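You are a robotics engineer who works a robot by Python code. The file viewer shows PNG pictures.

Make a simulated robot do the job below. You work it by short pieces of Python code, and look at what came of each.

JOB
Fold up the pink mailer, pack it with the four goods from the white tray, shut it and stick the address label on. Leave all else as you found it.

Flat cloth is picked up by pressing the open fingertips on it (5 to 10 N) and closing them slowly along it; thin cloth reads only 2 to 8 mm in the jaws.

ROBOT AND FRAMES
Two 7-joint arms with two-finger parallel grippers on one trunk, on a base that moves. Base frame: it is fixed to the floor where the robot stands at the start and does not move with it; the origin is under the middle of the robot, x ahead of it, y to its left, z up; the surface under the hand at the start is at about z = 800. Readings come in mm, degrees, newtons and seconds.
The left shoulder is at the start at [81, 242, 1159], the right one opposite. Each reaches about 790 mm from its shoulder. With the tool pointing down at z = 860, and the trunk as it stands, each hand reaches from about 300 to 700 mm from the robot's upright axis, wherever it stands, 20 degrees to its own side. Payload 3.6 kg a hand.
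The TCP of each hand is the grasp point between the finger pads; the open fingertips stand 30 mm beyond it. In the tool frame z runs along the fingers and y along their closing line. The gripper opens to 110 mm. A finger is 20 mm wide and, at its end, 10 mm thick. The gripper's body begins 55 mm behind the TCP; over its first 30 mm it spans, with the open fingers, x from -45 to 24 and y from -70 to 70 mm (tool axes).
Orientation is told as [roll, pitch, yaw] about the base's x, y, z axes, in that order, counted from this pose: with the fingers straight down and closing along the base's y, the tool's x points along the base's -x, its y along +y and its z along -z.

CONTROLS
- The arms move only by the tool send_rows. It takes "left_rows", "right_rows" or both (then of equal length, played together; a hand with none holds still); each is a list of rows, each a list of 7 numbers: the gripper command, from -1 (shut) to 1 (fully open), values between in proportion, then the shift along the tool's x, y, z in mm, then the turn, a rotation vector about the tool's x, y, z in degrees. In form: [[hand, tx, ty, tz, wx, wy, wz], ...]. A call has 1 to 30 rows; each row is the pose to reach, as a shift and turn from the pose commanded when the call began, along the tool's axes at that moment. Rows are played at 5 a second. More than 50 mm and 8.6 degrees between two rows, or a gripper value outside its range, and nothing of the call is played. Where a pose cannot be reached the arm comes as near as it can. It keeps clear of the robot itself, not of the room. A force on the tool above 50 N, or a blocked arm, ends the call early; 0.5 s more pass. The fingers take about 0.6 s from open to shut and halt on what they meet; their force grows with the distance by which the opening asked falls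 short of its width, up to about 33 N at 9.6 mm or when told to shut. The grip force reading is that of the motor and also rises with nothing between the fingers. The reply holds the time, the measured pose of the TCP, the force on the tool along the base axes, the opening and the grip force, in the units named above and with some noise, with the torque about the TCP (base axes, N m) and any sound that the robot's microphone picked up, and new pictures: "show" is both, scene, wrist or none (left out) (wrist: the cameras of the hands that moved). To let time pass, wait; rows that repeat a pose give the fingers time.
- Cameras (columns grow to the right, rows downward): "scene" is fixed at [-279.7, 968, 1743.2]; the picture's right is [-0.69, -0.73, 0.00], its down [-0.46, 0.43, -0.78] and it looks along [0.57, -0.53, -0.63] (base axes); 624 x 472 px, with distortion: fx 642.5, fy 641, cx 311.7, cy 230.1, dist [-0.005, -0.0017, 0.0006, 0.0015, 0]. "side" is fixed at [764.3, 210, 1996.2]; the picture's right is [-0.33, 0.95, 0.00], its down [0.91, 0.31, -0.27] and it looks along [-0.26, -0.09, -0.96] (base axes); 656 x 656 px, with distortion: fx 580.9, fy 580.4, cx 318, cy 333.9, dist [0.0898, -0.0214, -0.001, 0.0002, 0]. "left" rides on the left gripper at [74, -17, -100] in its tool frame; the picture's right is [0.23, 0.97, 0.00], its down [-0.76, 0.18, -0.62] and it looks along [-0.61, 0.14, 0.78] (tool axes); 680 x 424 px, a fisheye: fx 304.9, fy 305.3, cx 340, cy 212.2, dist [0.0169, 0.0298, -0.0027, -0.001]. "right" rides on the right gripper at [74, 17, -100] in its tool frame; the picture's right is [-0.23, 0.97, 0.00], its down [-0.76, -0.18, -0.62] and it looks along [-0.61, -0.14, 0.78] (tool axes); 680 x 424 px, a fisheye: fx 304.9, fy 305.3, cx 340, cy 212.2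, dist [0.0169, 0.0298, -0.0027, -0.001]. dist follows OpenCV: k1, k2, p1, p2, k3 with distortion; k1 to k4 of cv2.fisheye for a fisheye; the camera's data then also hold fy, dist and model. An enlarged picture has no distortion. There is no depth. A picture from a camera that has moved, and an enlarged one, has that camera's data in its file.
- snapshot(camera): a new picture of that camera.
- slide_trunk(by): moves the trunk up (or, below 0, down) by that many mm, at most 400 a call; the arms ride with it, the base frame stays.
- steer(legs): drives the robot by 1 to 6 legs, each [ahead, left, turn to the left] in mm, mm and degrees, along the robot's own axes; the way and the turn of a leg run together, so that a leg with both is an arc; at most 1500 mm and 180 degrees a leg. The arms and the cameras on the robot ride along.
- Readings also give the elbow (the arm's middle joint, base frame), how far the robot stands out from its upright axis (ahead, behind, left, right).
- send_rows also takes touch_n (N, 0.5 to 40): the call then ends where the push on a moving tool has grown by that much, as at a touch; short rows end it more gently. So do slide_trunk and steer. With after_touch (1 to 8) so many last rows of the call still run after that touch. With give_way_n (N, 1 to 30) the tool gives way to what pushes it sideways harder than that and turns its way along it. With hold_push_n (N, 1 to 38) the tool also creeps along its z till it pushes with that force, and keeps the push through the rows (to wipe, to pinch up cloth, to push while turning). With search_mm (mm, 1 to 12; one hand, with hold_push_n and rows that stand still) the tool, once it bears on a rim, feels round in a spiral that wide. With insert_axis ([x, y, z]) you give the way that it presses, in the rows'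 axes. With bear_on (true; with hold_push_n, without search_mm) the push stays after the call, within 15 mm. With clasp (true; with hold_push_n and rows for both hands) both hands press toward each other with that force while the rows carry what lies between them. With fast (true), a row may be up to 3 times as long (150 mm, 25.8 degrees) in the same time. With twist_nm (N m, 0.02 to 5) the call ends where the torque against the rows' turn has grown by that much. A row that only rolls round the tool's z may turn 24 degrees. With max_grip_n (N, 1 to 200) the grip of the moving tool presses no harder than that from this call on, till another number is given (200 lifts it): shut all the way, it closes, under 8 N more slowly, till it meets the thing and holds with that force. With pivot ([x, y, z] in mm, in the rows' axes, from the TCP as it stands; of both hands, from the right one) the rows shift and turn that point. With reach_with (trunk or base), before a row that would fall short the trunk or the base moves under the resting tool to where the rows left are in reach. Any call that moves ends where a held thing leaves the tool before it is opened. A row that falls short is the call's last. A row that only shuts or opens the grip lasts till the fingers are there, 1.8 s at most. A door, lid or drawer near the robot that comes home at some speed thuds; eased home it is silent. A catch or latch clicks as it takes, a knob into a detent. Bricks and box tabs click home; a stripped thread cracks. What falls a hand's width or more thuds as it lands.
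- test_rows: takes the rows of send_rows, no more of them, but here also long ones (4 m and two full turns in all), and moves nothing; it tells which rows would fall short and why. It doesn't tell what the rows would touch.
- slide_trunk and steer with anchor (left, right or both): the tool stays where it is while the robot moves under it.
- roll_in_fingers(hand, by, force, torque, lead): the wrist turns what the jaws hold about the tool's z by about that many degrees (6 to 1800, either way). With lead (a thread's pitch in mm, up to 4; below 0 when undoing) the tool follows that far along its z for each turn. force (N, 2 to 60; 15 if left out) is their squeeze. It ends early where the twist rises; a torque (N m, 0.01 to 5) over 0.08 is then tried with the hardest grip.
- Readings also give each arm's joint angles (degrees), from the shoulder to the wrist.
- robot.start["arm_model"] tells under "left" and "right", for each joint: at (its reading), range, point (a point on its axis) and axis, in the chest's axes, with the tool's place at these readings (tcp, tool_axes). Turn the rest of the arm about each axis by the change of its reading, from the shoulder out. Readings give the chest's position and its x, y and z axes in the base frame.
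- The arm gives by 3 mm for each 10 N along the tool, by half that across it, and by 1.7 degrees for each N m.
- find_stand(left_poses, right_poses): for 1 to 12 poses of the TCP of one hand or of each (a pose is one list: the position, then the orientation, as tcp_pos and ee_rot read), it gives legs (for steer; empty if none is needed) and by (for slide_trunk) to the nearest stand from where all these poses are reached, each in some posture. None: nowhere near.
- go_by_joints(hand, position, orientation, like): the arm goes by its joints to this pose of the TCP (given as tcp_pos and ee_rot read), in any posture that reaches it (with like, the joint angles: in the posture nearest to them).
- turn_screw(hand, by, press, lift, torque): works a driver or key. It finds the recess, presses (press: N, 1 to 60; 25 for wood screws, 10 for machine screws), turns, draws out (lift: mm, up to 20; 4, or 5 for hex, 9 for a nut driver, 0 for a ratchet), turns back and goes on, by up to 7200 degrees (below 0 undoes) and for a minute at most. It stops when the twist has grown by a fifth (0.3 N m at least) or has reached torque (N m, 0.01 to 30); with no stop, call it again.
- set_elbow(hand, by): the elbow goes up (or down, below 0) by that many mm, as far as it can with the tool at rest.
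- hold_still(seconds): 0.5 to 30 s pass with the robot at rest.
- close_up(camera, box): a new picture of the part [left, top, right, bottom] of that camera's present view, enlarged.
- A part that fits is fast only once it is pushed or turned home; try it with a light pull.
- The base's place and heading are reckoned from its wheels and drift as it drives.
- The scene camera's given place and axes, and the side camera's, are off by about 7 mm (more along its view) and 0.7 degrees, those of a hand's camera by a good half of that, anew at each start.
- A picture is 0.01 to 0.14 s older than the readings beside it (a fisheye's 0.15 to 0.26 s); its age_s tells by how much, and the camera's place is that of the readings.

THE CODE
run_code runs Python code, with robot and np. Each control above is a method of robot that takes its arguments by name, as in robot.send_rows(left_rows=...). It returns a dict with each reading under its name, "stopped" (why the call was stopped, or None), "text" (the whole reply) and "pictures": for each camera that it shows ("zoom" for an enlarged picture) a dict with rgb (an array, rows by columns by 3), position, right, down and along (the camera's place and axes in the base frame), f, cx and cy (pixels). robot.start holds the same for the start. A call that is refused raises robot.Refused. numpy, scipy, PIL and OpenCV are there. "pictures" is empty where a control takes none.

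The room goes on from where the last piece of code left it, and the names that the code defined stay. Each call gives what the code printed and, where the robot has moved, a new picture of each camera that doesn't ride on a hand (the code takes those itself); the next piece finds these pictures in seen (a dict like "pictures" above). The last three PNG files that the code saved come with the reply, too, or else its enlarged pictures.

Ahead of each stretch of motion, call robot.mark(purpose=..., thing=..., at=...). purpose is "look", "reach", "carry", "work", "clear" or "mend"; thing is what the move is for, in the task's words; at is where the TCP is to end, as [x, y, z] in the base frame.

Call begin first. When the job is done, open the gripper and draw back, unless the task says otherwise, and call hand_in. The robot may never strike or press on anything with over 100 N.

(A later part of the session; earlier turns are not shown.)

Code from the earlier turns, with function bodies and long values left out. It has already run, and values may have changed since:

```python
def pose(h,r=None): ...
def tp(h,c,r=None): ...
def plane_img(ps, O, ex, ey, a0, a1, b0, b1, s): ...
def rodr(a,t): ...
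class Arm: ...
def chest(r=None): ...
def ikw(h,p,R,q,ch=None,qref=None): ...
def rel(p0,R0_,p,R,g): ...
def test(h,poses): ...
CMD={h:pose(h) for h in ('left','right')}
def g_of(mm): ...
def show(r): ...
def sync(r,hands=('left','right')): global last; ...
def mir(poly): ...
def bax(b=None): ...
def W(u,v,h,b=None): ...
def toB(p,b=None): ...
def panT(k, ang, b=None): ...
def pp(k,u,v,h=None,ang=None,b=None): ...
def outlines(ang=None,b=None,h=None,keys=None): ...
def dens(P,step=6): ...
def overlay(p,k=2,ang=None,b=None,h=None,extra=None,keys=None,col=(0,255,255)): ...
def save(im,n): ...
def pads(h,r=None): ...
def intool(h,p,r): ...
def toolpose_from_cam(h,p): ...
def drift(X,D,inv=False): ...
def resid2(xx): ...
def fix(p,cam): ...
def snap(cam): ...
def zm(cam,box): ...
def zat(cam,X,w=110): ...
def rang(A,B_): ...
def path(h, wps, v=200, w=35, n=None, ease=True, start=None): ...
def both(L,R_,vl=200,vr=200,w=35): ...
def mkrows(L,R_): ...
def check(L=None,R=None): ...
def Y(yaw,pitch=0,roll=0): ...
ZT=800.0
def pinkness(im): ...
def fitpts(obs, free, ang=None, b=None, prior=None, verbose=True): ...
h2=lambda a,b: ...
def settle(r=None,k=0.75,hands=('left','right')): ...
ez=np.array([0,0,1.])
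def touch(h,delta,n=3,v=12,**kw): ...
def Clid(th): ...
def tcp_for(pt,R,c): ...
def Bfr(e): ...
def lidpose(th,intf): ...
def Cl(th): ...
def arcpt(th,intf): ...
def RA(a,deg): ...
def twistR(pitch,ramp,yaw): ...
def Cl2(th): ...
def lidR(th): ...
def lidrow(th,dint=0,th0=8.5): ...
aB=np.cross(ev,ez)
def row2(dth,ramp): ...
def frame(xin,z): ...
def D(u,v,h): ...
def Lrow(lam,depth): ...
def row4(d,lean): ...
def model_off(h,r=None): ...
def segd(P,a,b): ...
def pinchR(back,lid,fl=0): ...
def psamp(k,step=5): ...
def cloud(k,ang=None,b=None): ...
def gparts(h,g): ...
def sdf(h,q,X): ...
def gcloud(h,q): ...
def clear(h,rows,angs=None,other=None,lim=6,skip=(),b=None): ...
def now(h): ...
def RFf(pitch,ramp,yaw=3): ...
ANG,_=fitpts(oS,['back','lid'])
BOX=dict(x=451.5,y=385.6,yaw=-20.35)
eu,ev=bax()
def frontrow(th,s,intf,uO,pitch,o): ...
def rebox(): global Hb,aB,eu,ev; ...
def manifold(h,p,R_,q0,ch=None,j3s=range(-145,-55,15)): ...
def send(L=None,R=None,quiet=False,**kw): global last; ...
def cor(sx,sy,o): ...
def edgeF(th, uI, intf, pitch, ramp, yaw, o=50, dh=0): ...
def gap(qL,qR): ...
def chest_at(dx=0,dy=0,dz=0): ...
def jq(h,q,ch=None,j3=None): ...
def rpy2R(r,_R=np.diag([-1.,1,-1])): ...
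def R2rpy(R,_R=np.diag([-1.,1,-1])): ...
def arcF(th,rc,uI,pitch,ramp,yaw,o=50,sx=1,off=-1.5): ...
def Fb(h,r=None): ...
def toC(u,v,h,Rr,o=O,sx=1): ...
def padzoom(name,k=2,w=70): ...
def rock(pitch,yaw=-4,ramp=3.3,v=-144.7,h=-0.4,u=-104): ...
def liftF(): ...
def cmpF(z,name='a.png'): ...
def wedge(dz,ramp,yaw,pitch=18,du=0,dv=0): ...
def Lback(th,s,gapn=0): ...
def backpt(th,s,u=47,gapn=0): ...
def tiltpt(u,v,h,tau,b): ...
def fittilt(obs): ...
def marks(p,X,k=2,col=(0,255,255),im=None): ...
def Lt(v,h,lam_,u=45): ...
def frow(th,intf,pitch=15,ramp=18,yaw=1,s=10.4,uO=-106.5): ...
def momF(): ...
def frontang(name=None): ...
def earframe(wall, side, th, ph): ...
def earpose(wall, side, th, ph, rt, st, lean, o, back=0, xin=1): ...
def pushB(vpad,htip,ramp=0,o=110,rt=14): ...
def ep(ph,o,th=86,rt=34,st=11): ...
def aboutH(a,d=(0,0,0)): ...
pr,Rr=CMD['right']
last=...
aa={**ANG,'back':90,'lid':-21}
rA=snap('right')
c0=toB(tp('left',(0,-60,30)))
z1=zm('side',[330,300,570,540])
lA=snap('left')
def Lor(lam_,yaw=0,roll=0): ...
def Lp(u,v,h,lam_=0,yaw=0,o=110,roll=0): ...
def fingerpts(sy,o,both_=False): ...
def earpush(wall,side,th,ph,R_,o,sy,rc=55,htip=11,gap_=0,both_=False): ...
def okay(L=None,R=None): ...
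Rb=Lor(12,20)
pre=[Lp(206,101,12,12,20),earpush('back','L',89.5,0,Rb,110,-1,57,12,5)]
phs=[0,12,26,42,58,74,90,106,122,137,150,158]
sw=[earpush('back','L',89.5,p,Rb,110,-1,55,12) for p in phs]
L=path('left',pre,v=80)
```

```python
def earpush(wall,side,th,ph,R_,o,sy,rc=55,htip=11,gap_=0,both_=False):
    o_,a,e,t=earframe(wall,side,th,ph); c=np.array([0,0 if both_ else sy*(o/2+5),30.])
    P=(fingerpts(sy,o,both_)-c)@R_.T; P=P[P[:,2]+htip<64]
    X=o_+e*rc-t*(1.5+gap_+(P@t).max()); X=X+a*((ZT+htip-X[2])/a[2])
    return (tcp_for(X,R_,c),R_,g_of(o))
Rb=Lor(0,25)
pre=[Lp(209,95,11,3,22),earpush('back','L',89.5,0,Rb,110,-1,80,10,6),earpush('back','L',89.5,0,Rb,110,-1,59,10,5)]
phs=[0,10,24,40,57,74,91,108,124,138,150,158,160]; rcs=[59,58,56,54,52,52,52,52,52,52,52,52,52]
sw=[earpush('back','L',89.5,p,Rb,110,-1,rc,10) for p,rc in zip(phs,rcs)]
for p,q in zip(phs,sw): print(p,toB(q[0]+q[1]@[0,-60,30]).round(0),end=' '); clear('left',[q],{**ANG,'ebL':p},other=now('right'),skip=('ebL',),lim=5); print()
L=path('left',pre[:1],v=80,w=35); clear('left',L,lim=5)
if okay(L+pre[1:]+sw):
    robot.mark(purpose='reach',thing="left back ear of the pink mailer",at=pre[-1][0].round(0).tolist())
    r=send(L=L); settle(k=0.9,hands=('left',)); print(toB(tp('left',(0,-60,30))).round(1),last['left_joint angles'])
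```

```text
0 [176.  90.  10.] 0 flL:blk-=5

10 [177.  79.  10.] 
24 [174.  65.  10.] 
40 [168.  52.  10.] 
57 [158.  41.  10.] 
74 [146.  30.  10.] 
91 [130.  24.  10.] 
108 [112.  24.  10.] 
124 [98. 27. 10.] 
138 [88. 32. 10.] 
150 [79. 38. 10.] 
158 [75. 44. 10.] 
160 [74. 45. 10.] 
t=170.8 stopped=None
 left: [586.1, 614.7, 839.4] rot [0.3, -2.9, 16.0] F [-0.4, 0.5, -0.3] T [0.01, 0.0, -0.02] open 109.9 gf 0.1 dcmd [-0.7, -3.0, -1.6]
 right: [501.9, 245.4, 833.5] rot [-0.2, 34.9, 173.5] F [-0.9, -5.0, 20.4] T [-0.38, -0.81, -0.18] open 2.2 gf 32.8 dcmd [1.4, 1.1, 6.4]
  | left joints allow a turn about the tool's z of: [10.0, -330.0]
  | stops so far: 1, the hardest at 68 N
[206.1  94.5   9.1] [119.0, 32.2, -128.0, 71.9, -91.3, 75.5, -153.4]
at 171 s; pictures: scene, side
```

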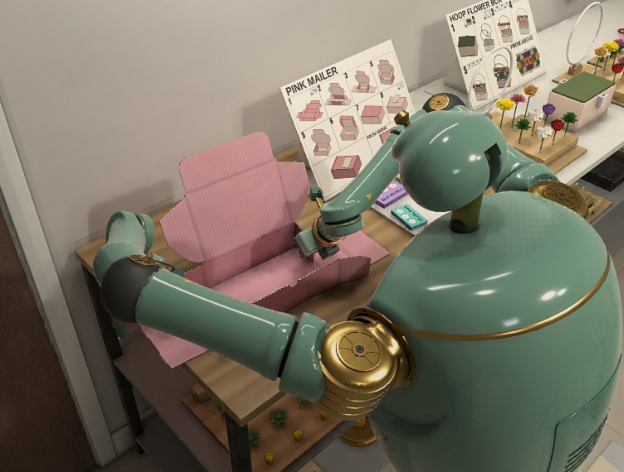

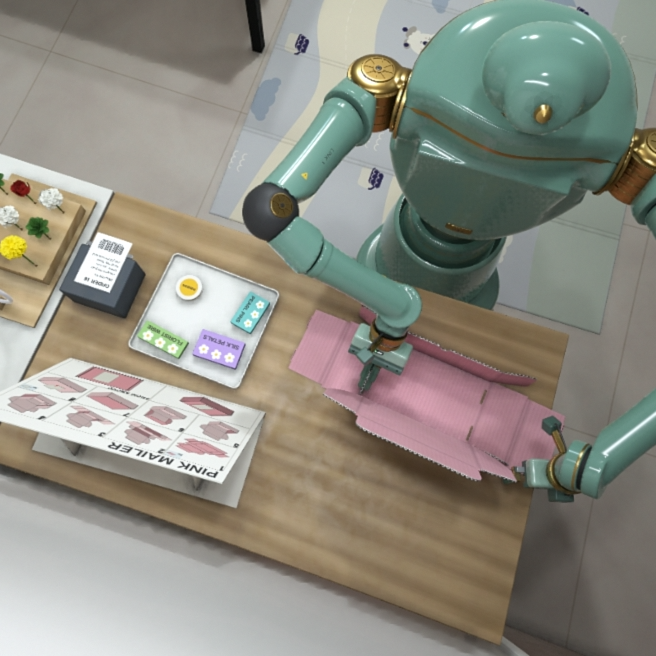

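```python
L=pre[1:]+sw+[sw[-1]]*2
robot.mark(purpose='work',thing="turn in the left back ear of the pink mailer",at=L[-1][0].round(0).tolist())
if okay(L): r=send(L=L); print(toB(tp('left',(0,-60,30))).round(1),Fb('left'),Fb('right'))
aa={**ANG,'ebL':160}
z1=zm('side',[330,300,570,540]); save(overlay(z1,2,aa),'a.png')
lA=snap('left'); save(overlay(lA,2,aa),'c.png')
```

```text
t=174.3 stopped=None
 left: [522.7, 488.0, 840.4] rot [0.2, 0.1, 18.8] F [-1.1, 1.4, 0.1] T [0.04, -0.03, -0.01] open 109.9 gf 0.1 dcmd [1.2, 0.3, 0.4]
 right: [501.8, 245.5, 833.8] rot [-0.4, 34.8, 173.5] F [-1.1, -3.2, 19.9] T [-0.29, -0.66, -0.18] open 2.2 gf 33.2 dcmd [1.3, 1.2, 6.7]
  | left_mean force: [-0.49, 0.14, 0.11]
  | right_mean force: [-0.4, -3.6, 20.03]
  | left joints allow a turn about the tool's z of: [40.0, -300.0]
  | stops so far: 1, the hardest at 68 N
[74.  46.  10.2] [ 1.3 -1.2  0.1] [-3.3 -0.8 19.9]
at 174 s; pictures: scene, side, a.png, c.png
```

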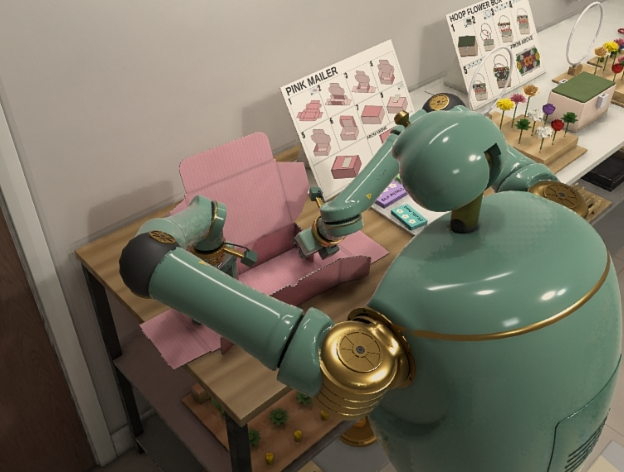

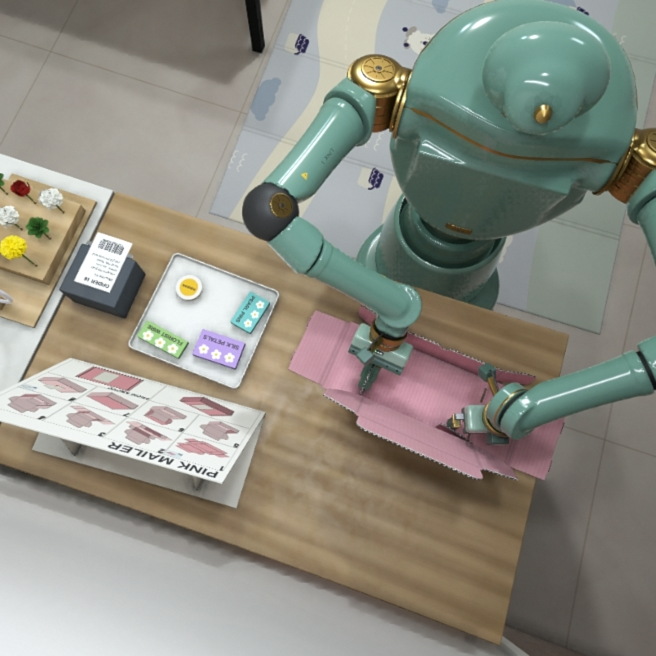

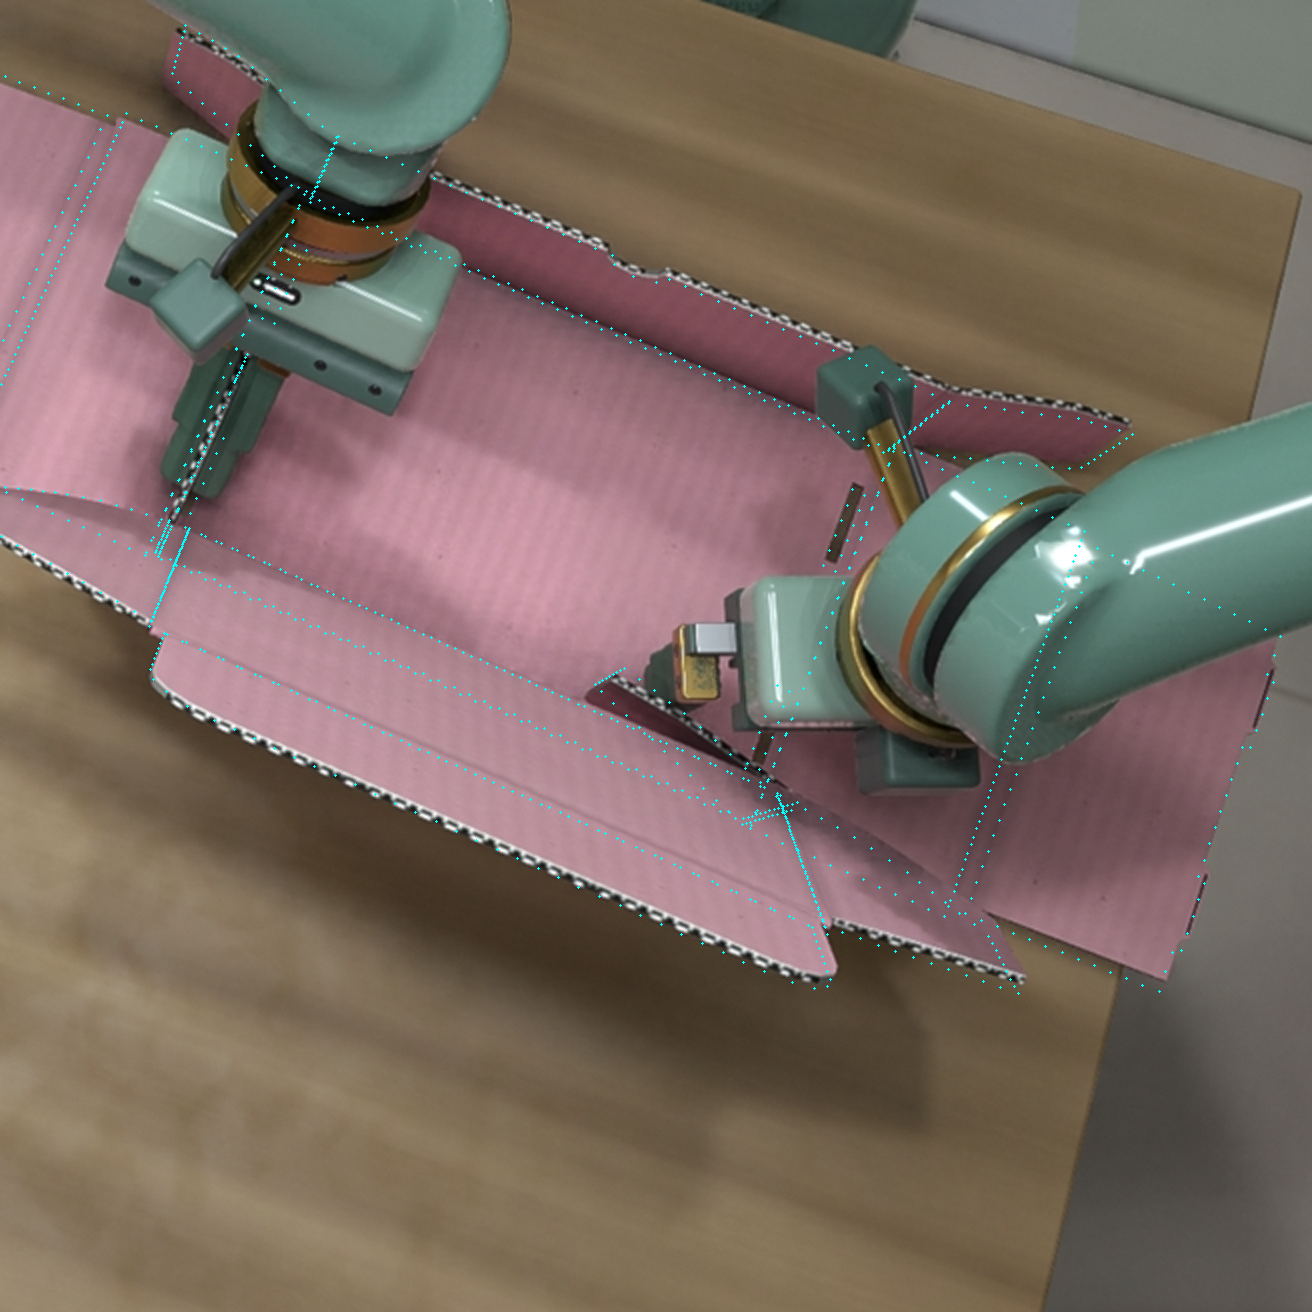

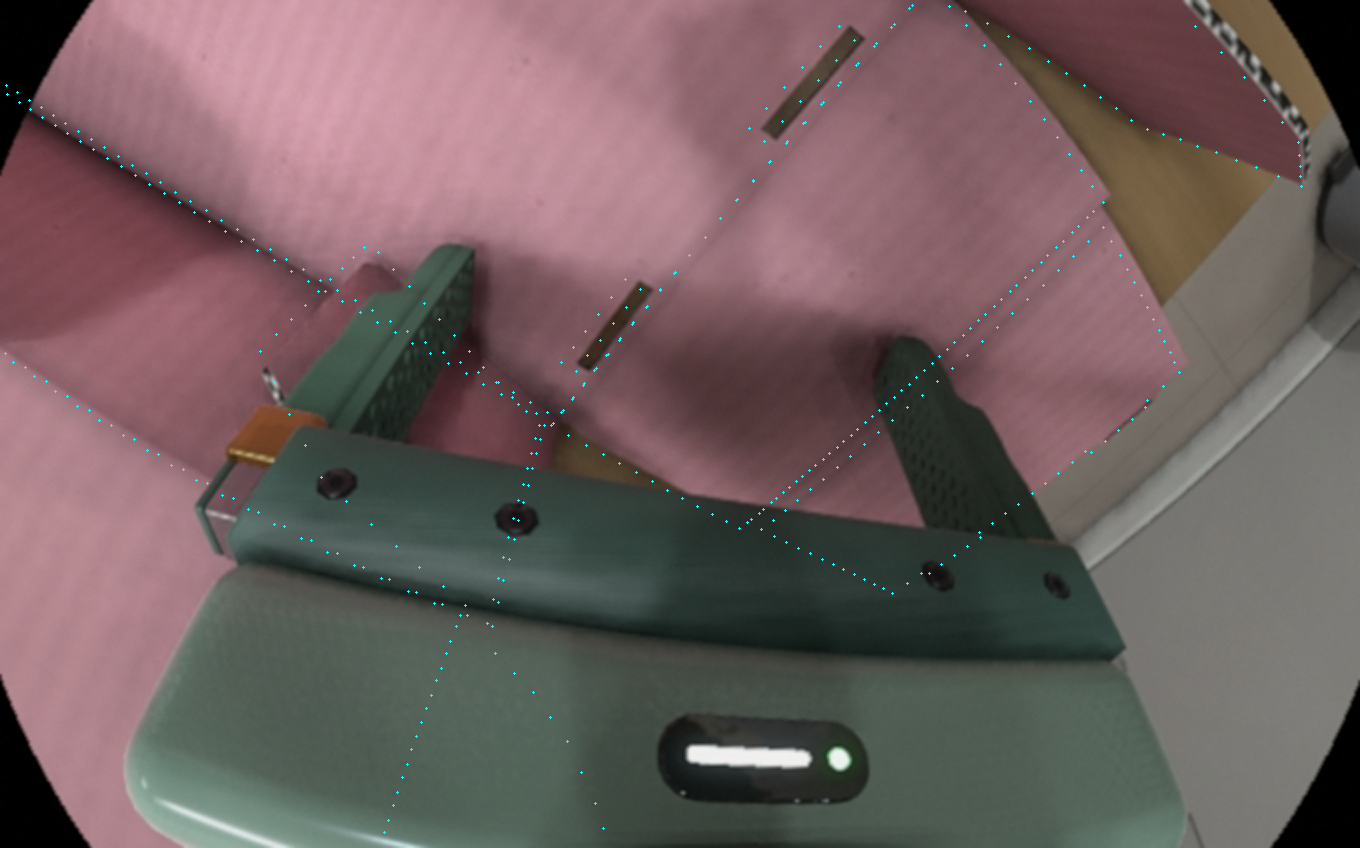

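```python
obsF=[(z1,h2(845,523),'base',(113.9,-40.3,2)),(z1,h2(1167,979),'inL',(275.3,70.4,3)),(z1,h2(122,118),'outR',(-196,-77.5,3)),(z1,h2(1129,421),'efL',(189.5,-133.2,1.5)),(z1,h2(608,246),'front',(-11,-151.3,1.5)),(z1,h2(612,677),'ebL',(189.5,133.2,1.5)),(z1,h2(1022,979),'flL',(175.5,271,1.5)),(z1,h2(152,630),'lid',(-110,301.5,1.5)),(lA,h2(812,82),'base',(113.9,-40.3,2)),(lA,h2(615,326),'base',(113.9,40.3,2)),(lA,h2(1187,362),'inL',(275.3,-70.4,3))]
a_,b_=fitpts(obsF,['x','y','yaw','lid','front','ebL','efL'],ang={**ANG,'ebL':160}); BOX.update(b_); ANG.update(a_); rebox()
Rb=Lor(0,24)
L=[earpush('back','L',89.5,p,Rb,110,-1,rc,10) for p,rc in ((152,52),(136,54),(116,57),(96,61),(80,68),(72,74))]
robot.mark(purpose='reach',thing="left front ear of the pink mailer",at=Lp(175,-118,10,0,10)[0].round(0).tolist())
if okay(L): r=send(L=L); settle(hands=('left',)); print(toB(tp('left',(0,-60,30))).round(1),Fb('left'),Fb('right'))
aa={**ANG,'ebL':90}
z1=zm('side',[400,330,560,490]); save(overlay(z1,2,aa),'a.png')
lA=snap('left'); save(overlay(lA,2,aa),'c.png')
```

```text
{'x': 487.6, 'y': 362.5, 'yaw': -5.2, 'lid': -21.8, 'front': 86.4, 'ebL': 166.5, 'efL': -18.4} res mm [0.6 0.8 0.7 0.8 1.  1.5 2.5 0.6 2.8 3.1 0.6]
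t=176.0 stopped=None
 left: [492.5, 572.3, 839.9] rot [0.0, 0.1, 18.7] F [0.1, -1.0, 0.3] T [-0.02, 0.01, 0.02] open 109.9 gf 0.1 dcmd [-0.1, 0.4, -0.1]
 right: [501.8, 245.5, 833.8] rot [-0.3, 34.8, 173.5] F [-1.2, -4.0, 19.8] T [-0.33, -0.7, -0.21] open 2.2 gf 32.9 dcmd [1.3, 1.2, 6.7]
  | left joints allow a turn about the tool's z of: [30.0, -310.0]
  | stops so far: 1, the hardest at 68 N
[154.5  10.2   9.9] [-1.   0.2  0.3] [-4.1 -0.8 19.8]
at 176 s; pictures: scene, side, a.png, c.png
```

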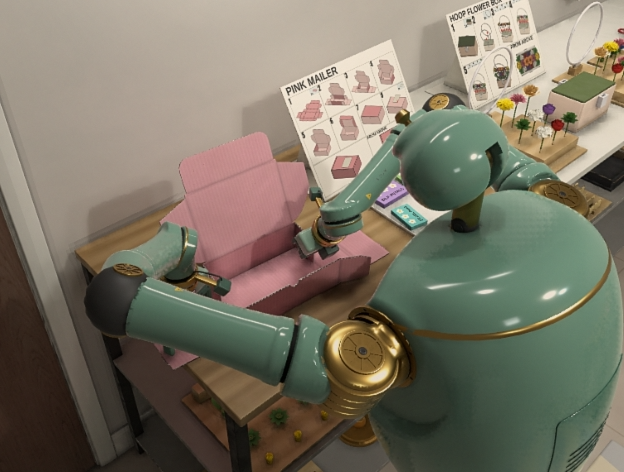

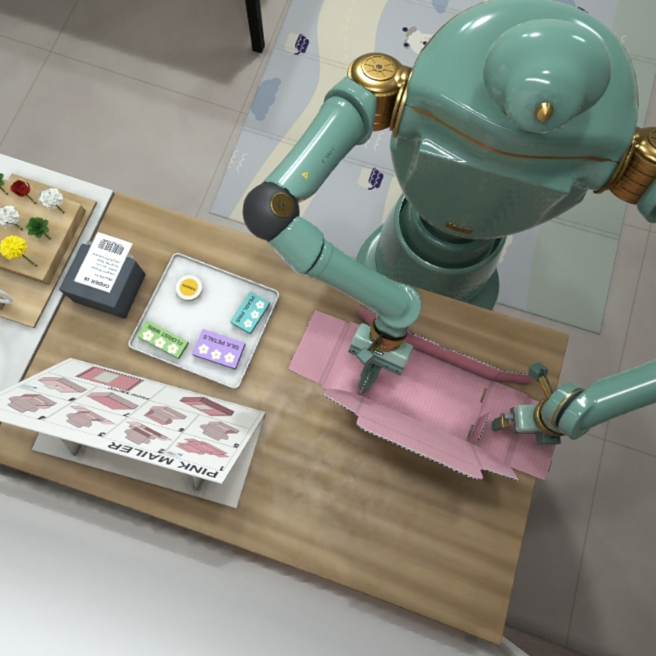

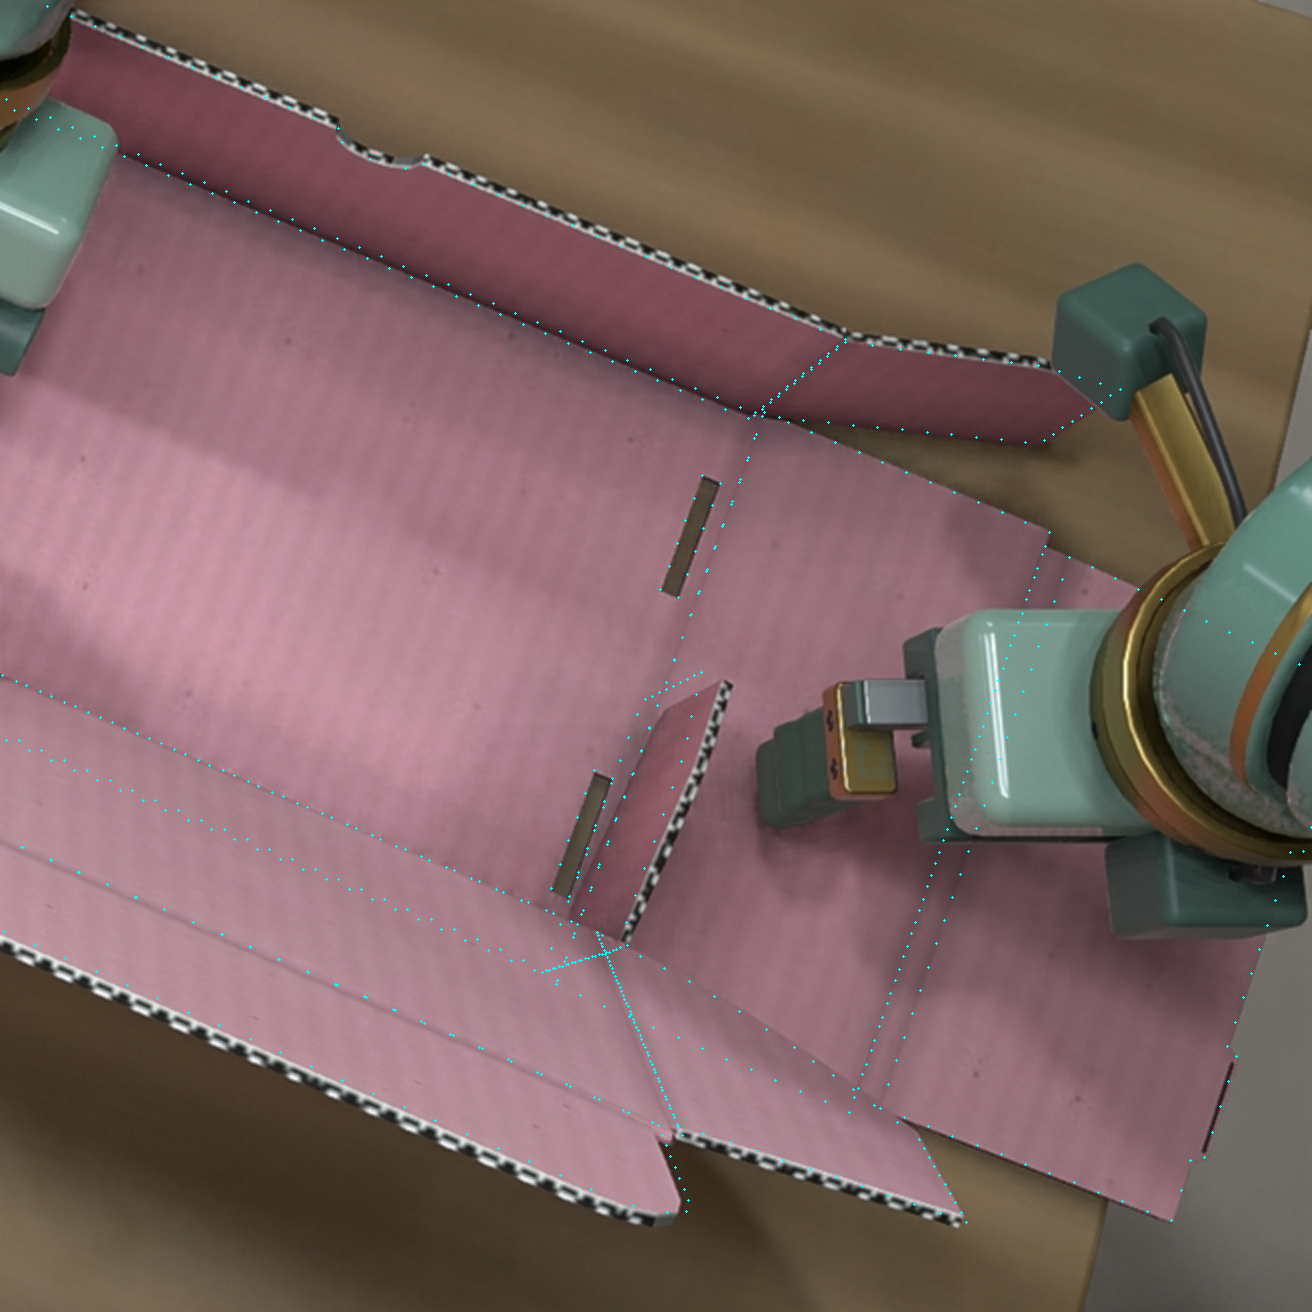

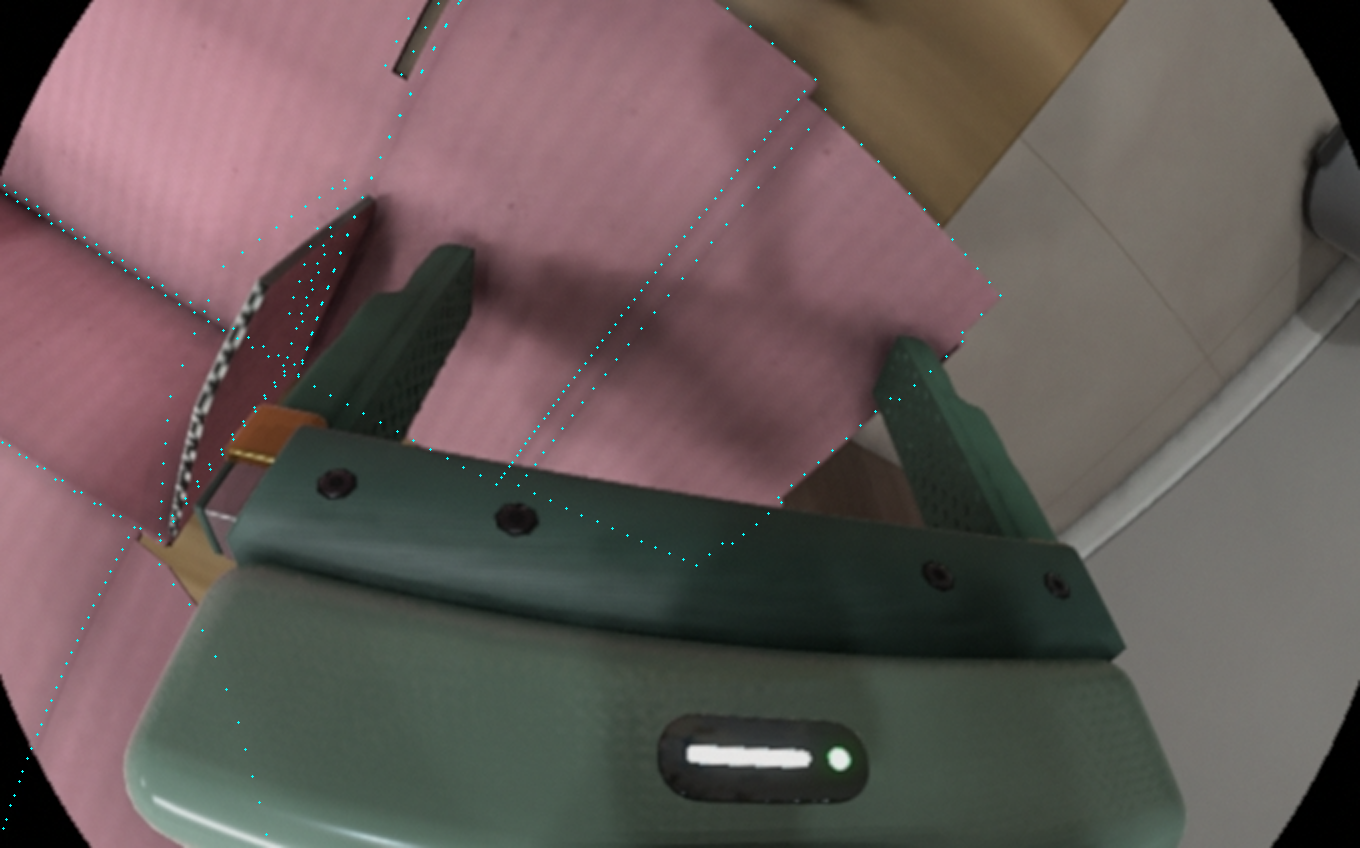

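```python
ANG.update(ebL=84.5)
Rb=Lor(1,0); THF=88
pre=[Lp(200,-42,11,0,16),Lp(210,-100,11,0,6),Lp(200,-123,10,1,0),earpush('front','L',86.4,-18.4,Rb,110,-1,57,10,6)]
L0=path('left',pre,v=170,w=35); clear('left',L0,lim=4)
phs=[-14,-2,13,30,48,66,84,102,120,137,151,161,167,169]; 
sw=[earpush('front','L',THF,p,Rb,110,-1,rc,10) for p,rc in zip(phs,[56,55,54,53]+[52]*10)]
for p,q in zip(phs,sw): clear('left',[q],{**ANG,'efL':p,'front':88},other=now('right'),skip=('efL',),lim=4)
print(toB(sw[-1][0]+Rb@[0,-60,30]).round(0))
L=L0+sw+[sw[-1]]*5
if okay(L):
    robot.mark(purpose='work',thing="turn in the left front ear of the pink mailer",at=L[-1][0].round(0).tolist())
    r=send(L=L); print(toB(tp('left',(0,-60,30))).round(1),Fb('left'),Fb('right'))
aa={**ANG,'efL':169}
z1=zm('side',[330,300,570,540]); save(overlay(z1,2,aa),'a.png')
lA=snap('left'); save(overlay(lA,2,aa),'c.png')
```

```text
[ 69. -54.  10.]
t=181.2 stopped=None
 left: [446.2, 496.0, 841.3] rot [0.2, -1.1, -5.1] F [1.0, 0.4, 0.1] T [-0.01, 0.0, 0.01] open 109.9 gf 0.1 dcmd [1.7, 0.3, 1.3]
 right: [502.0, 245.6, 833.8] rot [-0.4, 34.7, 173.6] F [-2.0, -4.9, 20.2] T [-0.3, -0.7, -0.14] open 2.2 gf 33.2 dcmd [1.5, 1.3, 6.7]
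  | left_mean force: [0.79, 0.01, -0.32]
  | right_mean force: [-1.85, -4.12, 20.32]
  | left joints allow a turn about the tool's z of: [30.0, -340.0]
  | stops so far: 1, the hardest at 68 N
[ 69.3 -52.6  11.1] [0.5 1.  0.1] [-5.1 -1.5 20.2]
at 181 s; pictures: scene, side, a.png, c.png
```

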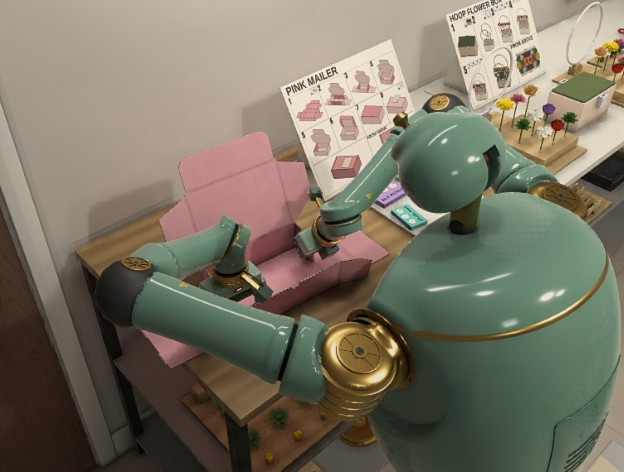

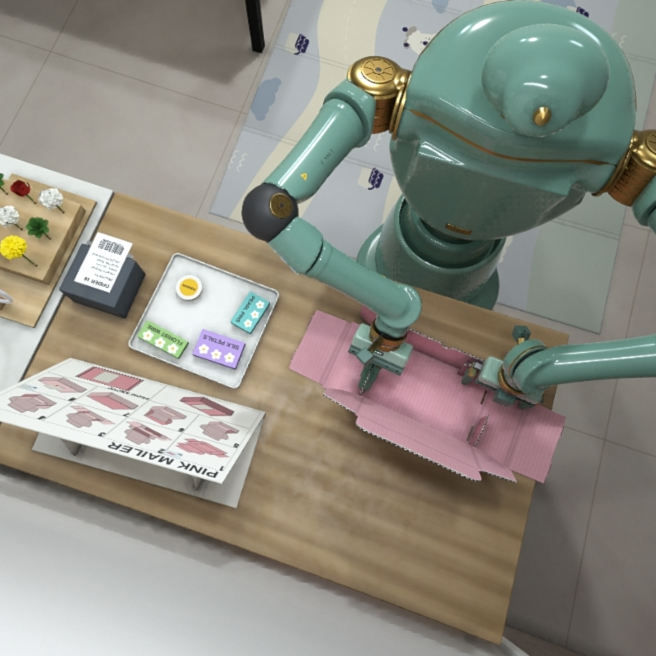

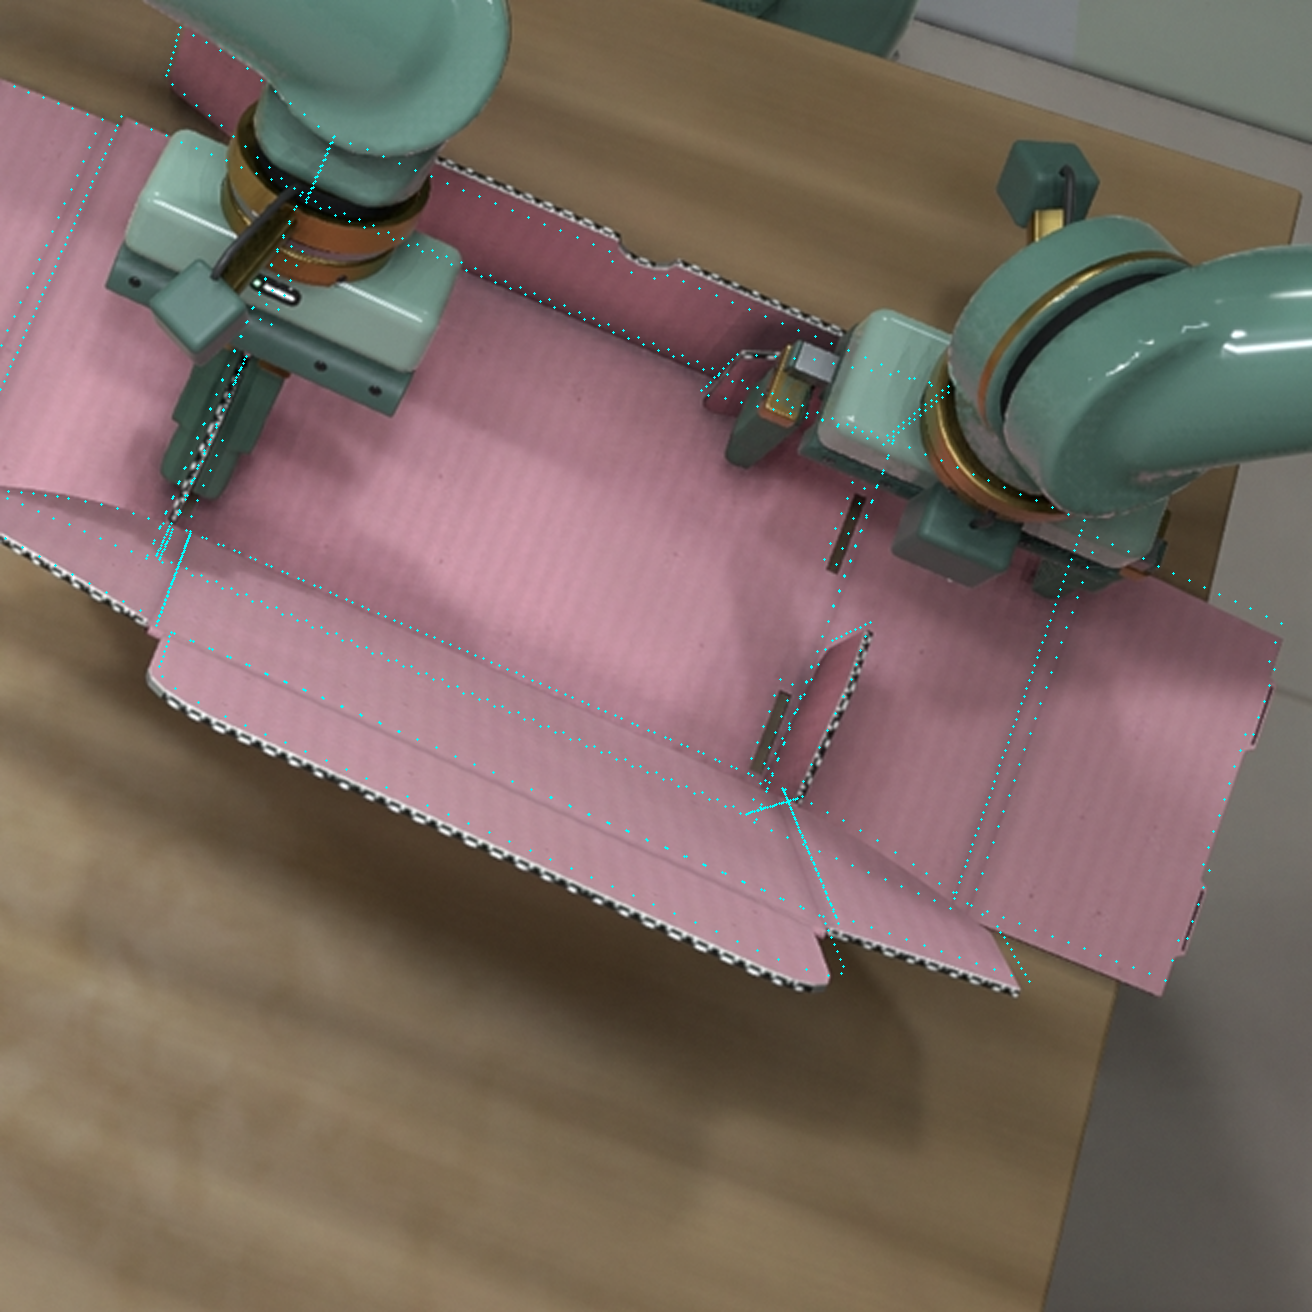

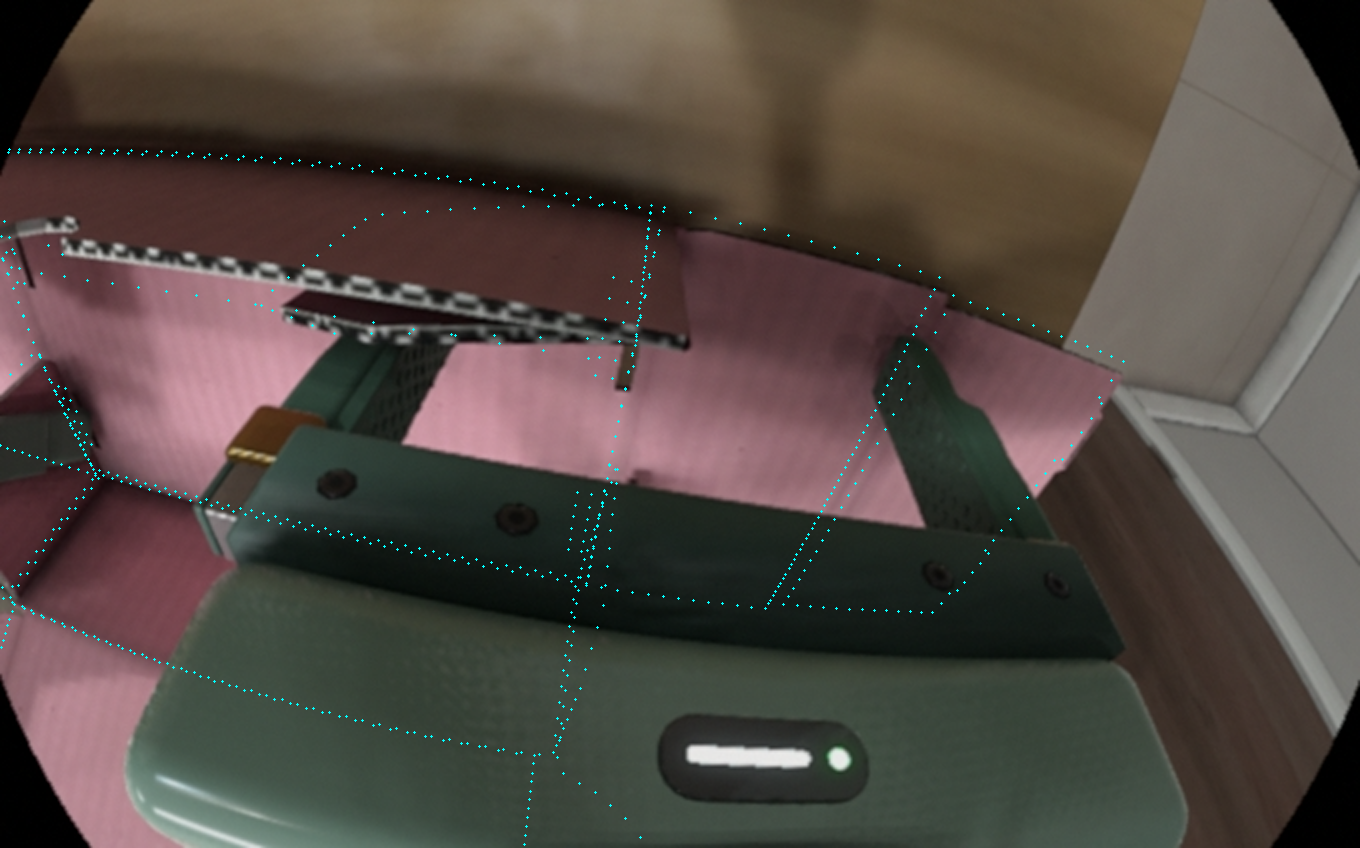

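```python
obsF=[(z1,h2(847,533),'base',(113.9,-40.3,2)),(z1,h2(770,731),'base',(113.9,40.3,2)),(z1,h2(1161,995),'inL',(275.3,70.4,3)),(z1,h2(1282,640),'inL',(275.3,-70.4,3)),(z1,h2(124,118),'outR',(-196,-77.5,3)),(z1,h2(618,237),'front',(-11,-151.3,1.5)),(z1,h2(740,352),'efL',(189.5,-133.2,1.5)),(z1,h2(1018,992),'flL',(175.5,271,1.5)),(z1,h2(868,632),'ebL',(189.5,133.2,1.5))]
a_,b_=fitpts(obsF,['x','y','yaw','lid','front','ebL','efL'],ang={**ANG,'efL':165}); BOX.update(b_); ANG.update(a_); rebox()
Rb=Lor(1,0)
L=[earpush('front','L',86,p,Rb,110,-1,rc,10) for p,rc in ((156,52),(138,52),(118,52),(98,52),(80,54),(66,60),(60,66))]
robot.mark(purpose='reach',thing="left side panel of the pink mailer",at=W(290,0,15).round(0).tolist())
if okay(L): r=send(L=L); settle(hands=('left',)); print(toB(tp('left',(0,-60,30))).round(1),Fb('left'),Fb('right'))
aa={**ANG,'efL':85,'front':86}
z1=zm('side',[400,330,560,490]); save(overlay(z1,2,aa),'a.png')
lA=snap('left'); save(overlay(lA,2,aa),'c.png')
```

```text
{'x': 489.9, 'y': 363.0, 'yaw': -5.9, 'lid': -21.1, 'front': 81.2, 'ebL': 85.8, 'efL': 169.2} res mm [1.4 0.7 0.6 0.9 0.5 0.6 1.2 1.2 0.2]
t=183.0 stopped=None
 left: [487.5, 588.1, 841.4] rot [0.0, -1.0, -5.8] F [0.4, -0.6, -0.7] T [-0.01, 0.0, -0.02] open 109.9 gf 0.1 dcmd [2.3, -0.1, 1.4]
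 right: [502.0, 245.7, 833.8] rot [-0.3, 34.7, 173.6] F [-1.0, -3.3, 20.8] T [-0.31, -0.65, -0.14] open 2.2 gf 32.9 dcmd [1.5, 1.4, 6.7]
  | left joints allow a turn about the tool's z of: [10.0, -340.0]
  | stops so far: 1, the hardest at 68 N
[163.7 -24.8  11.4] [-0.6  0.5 -0.7] [-3.4 -0.7 20.8]
at 183 s; pictures: scene, side, a.png, c.png
```

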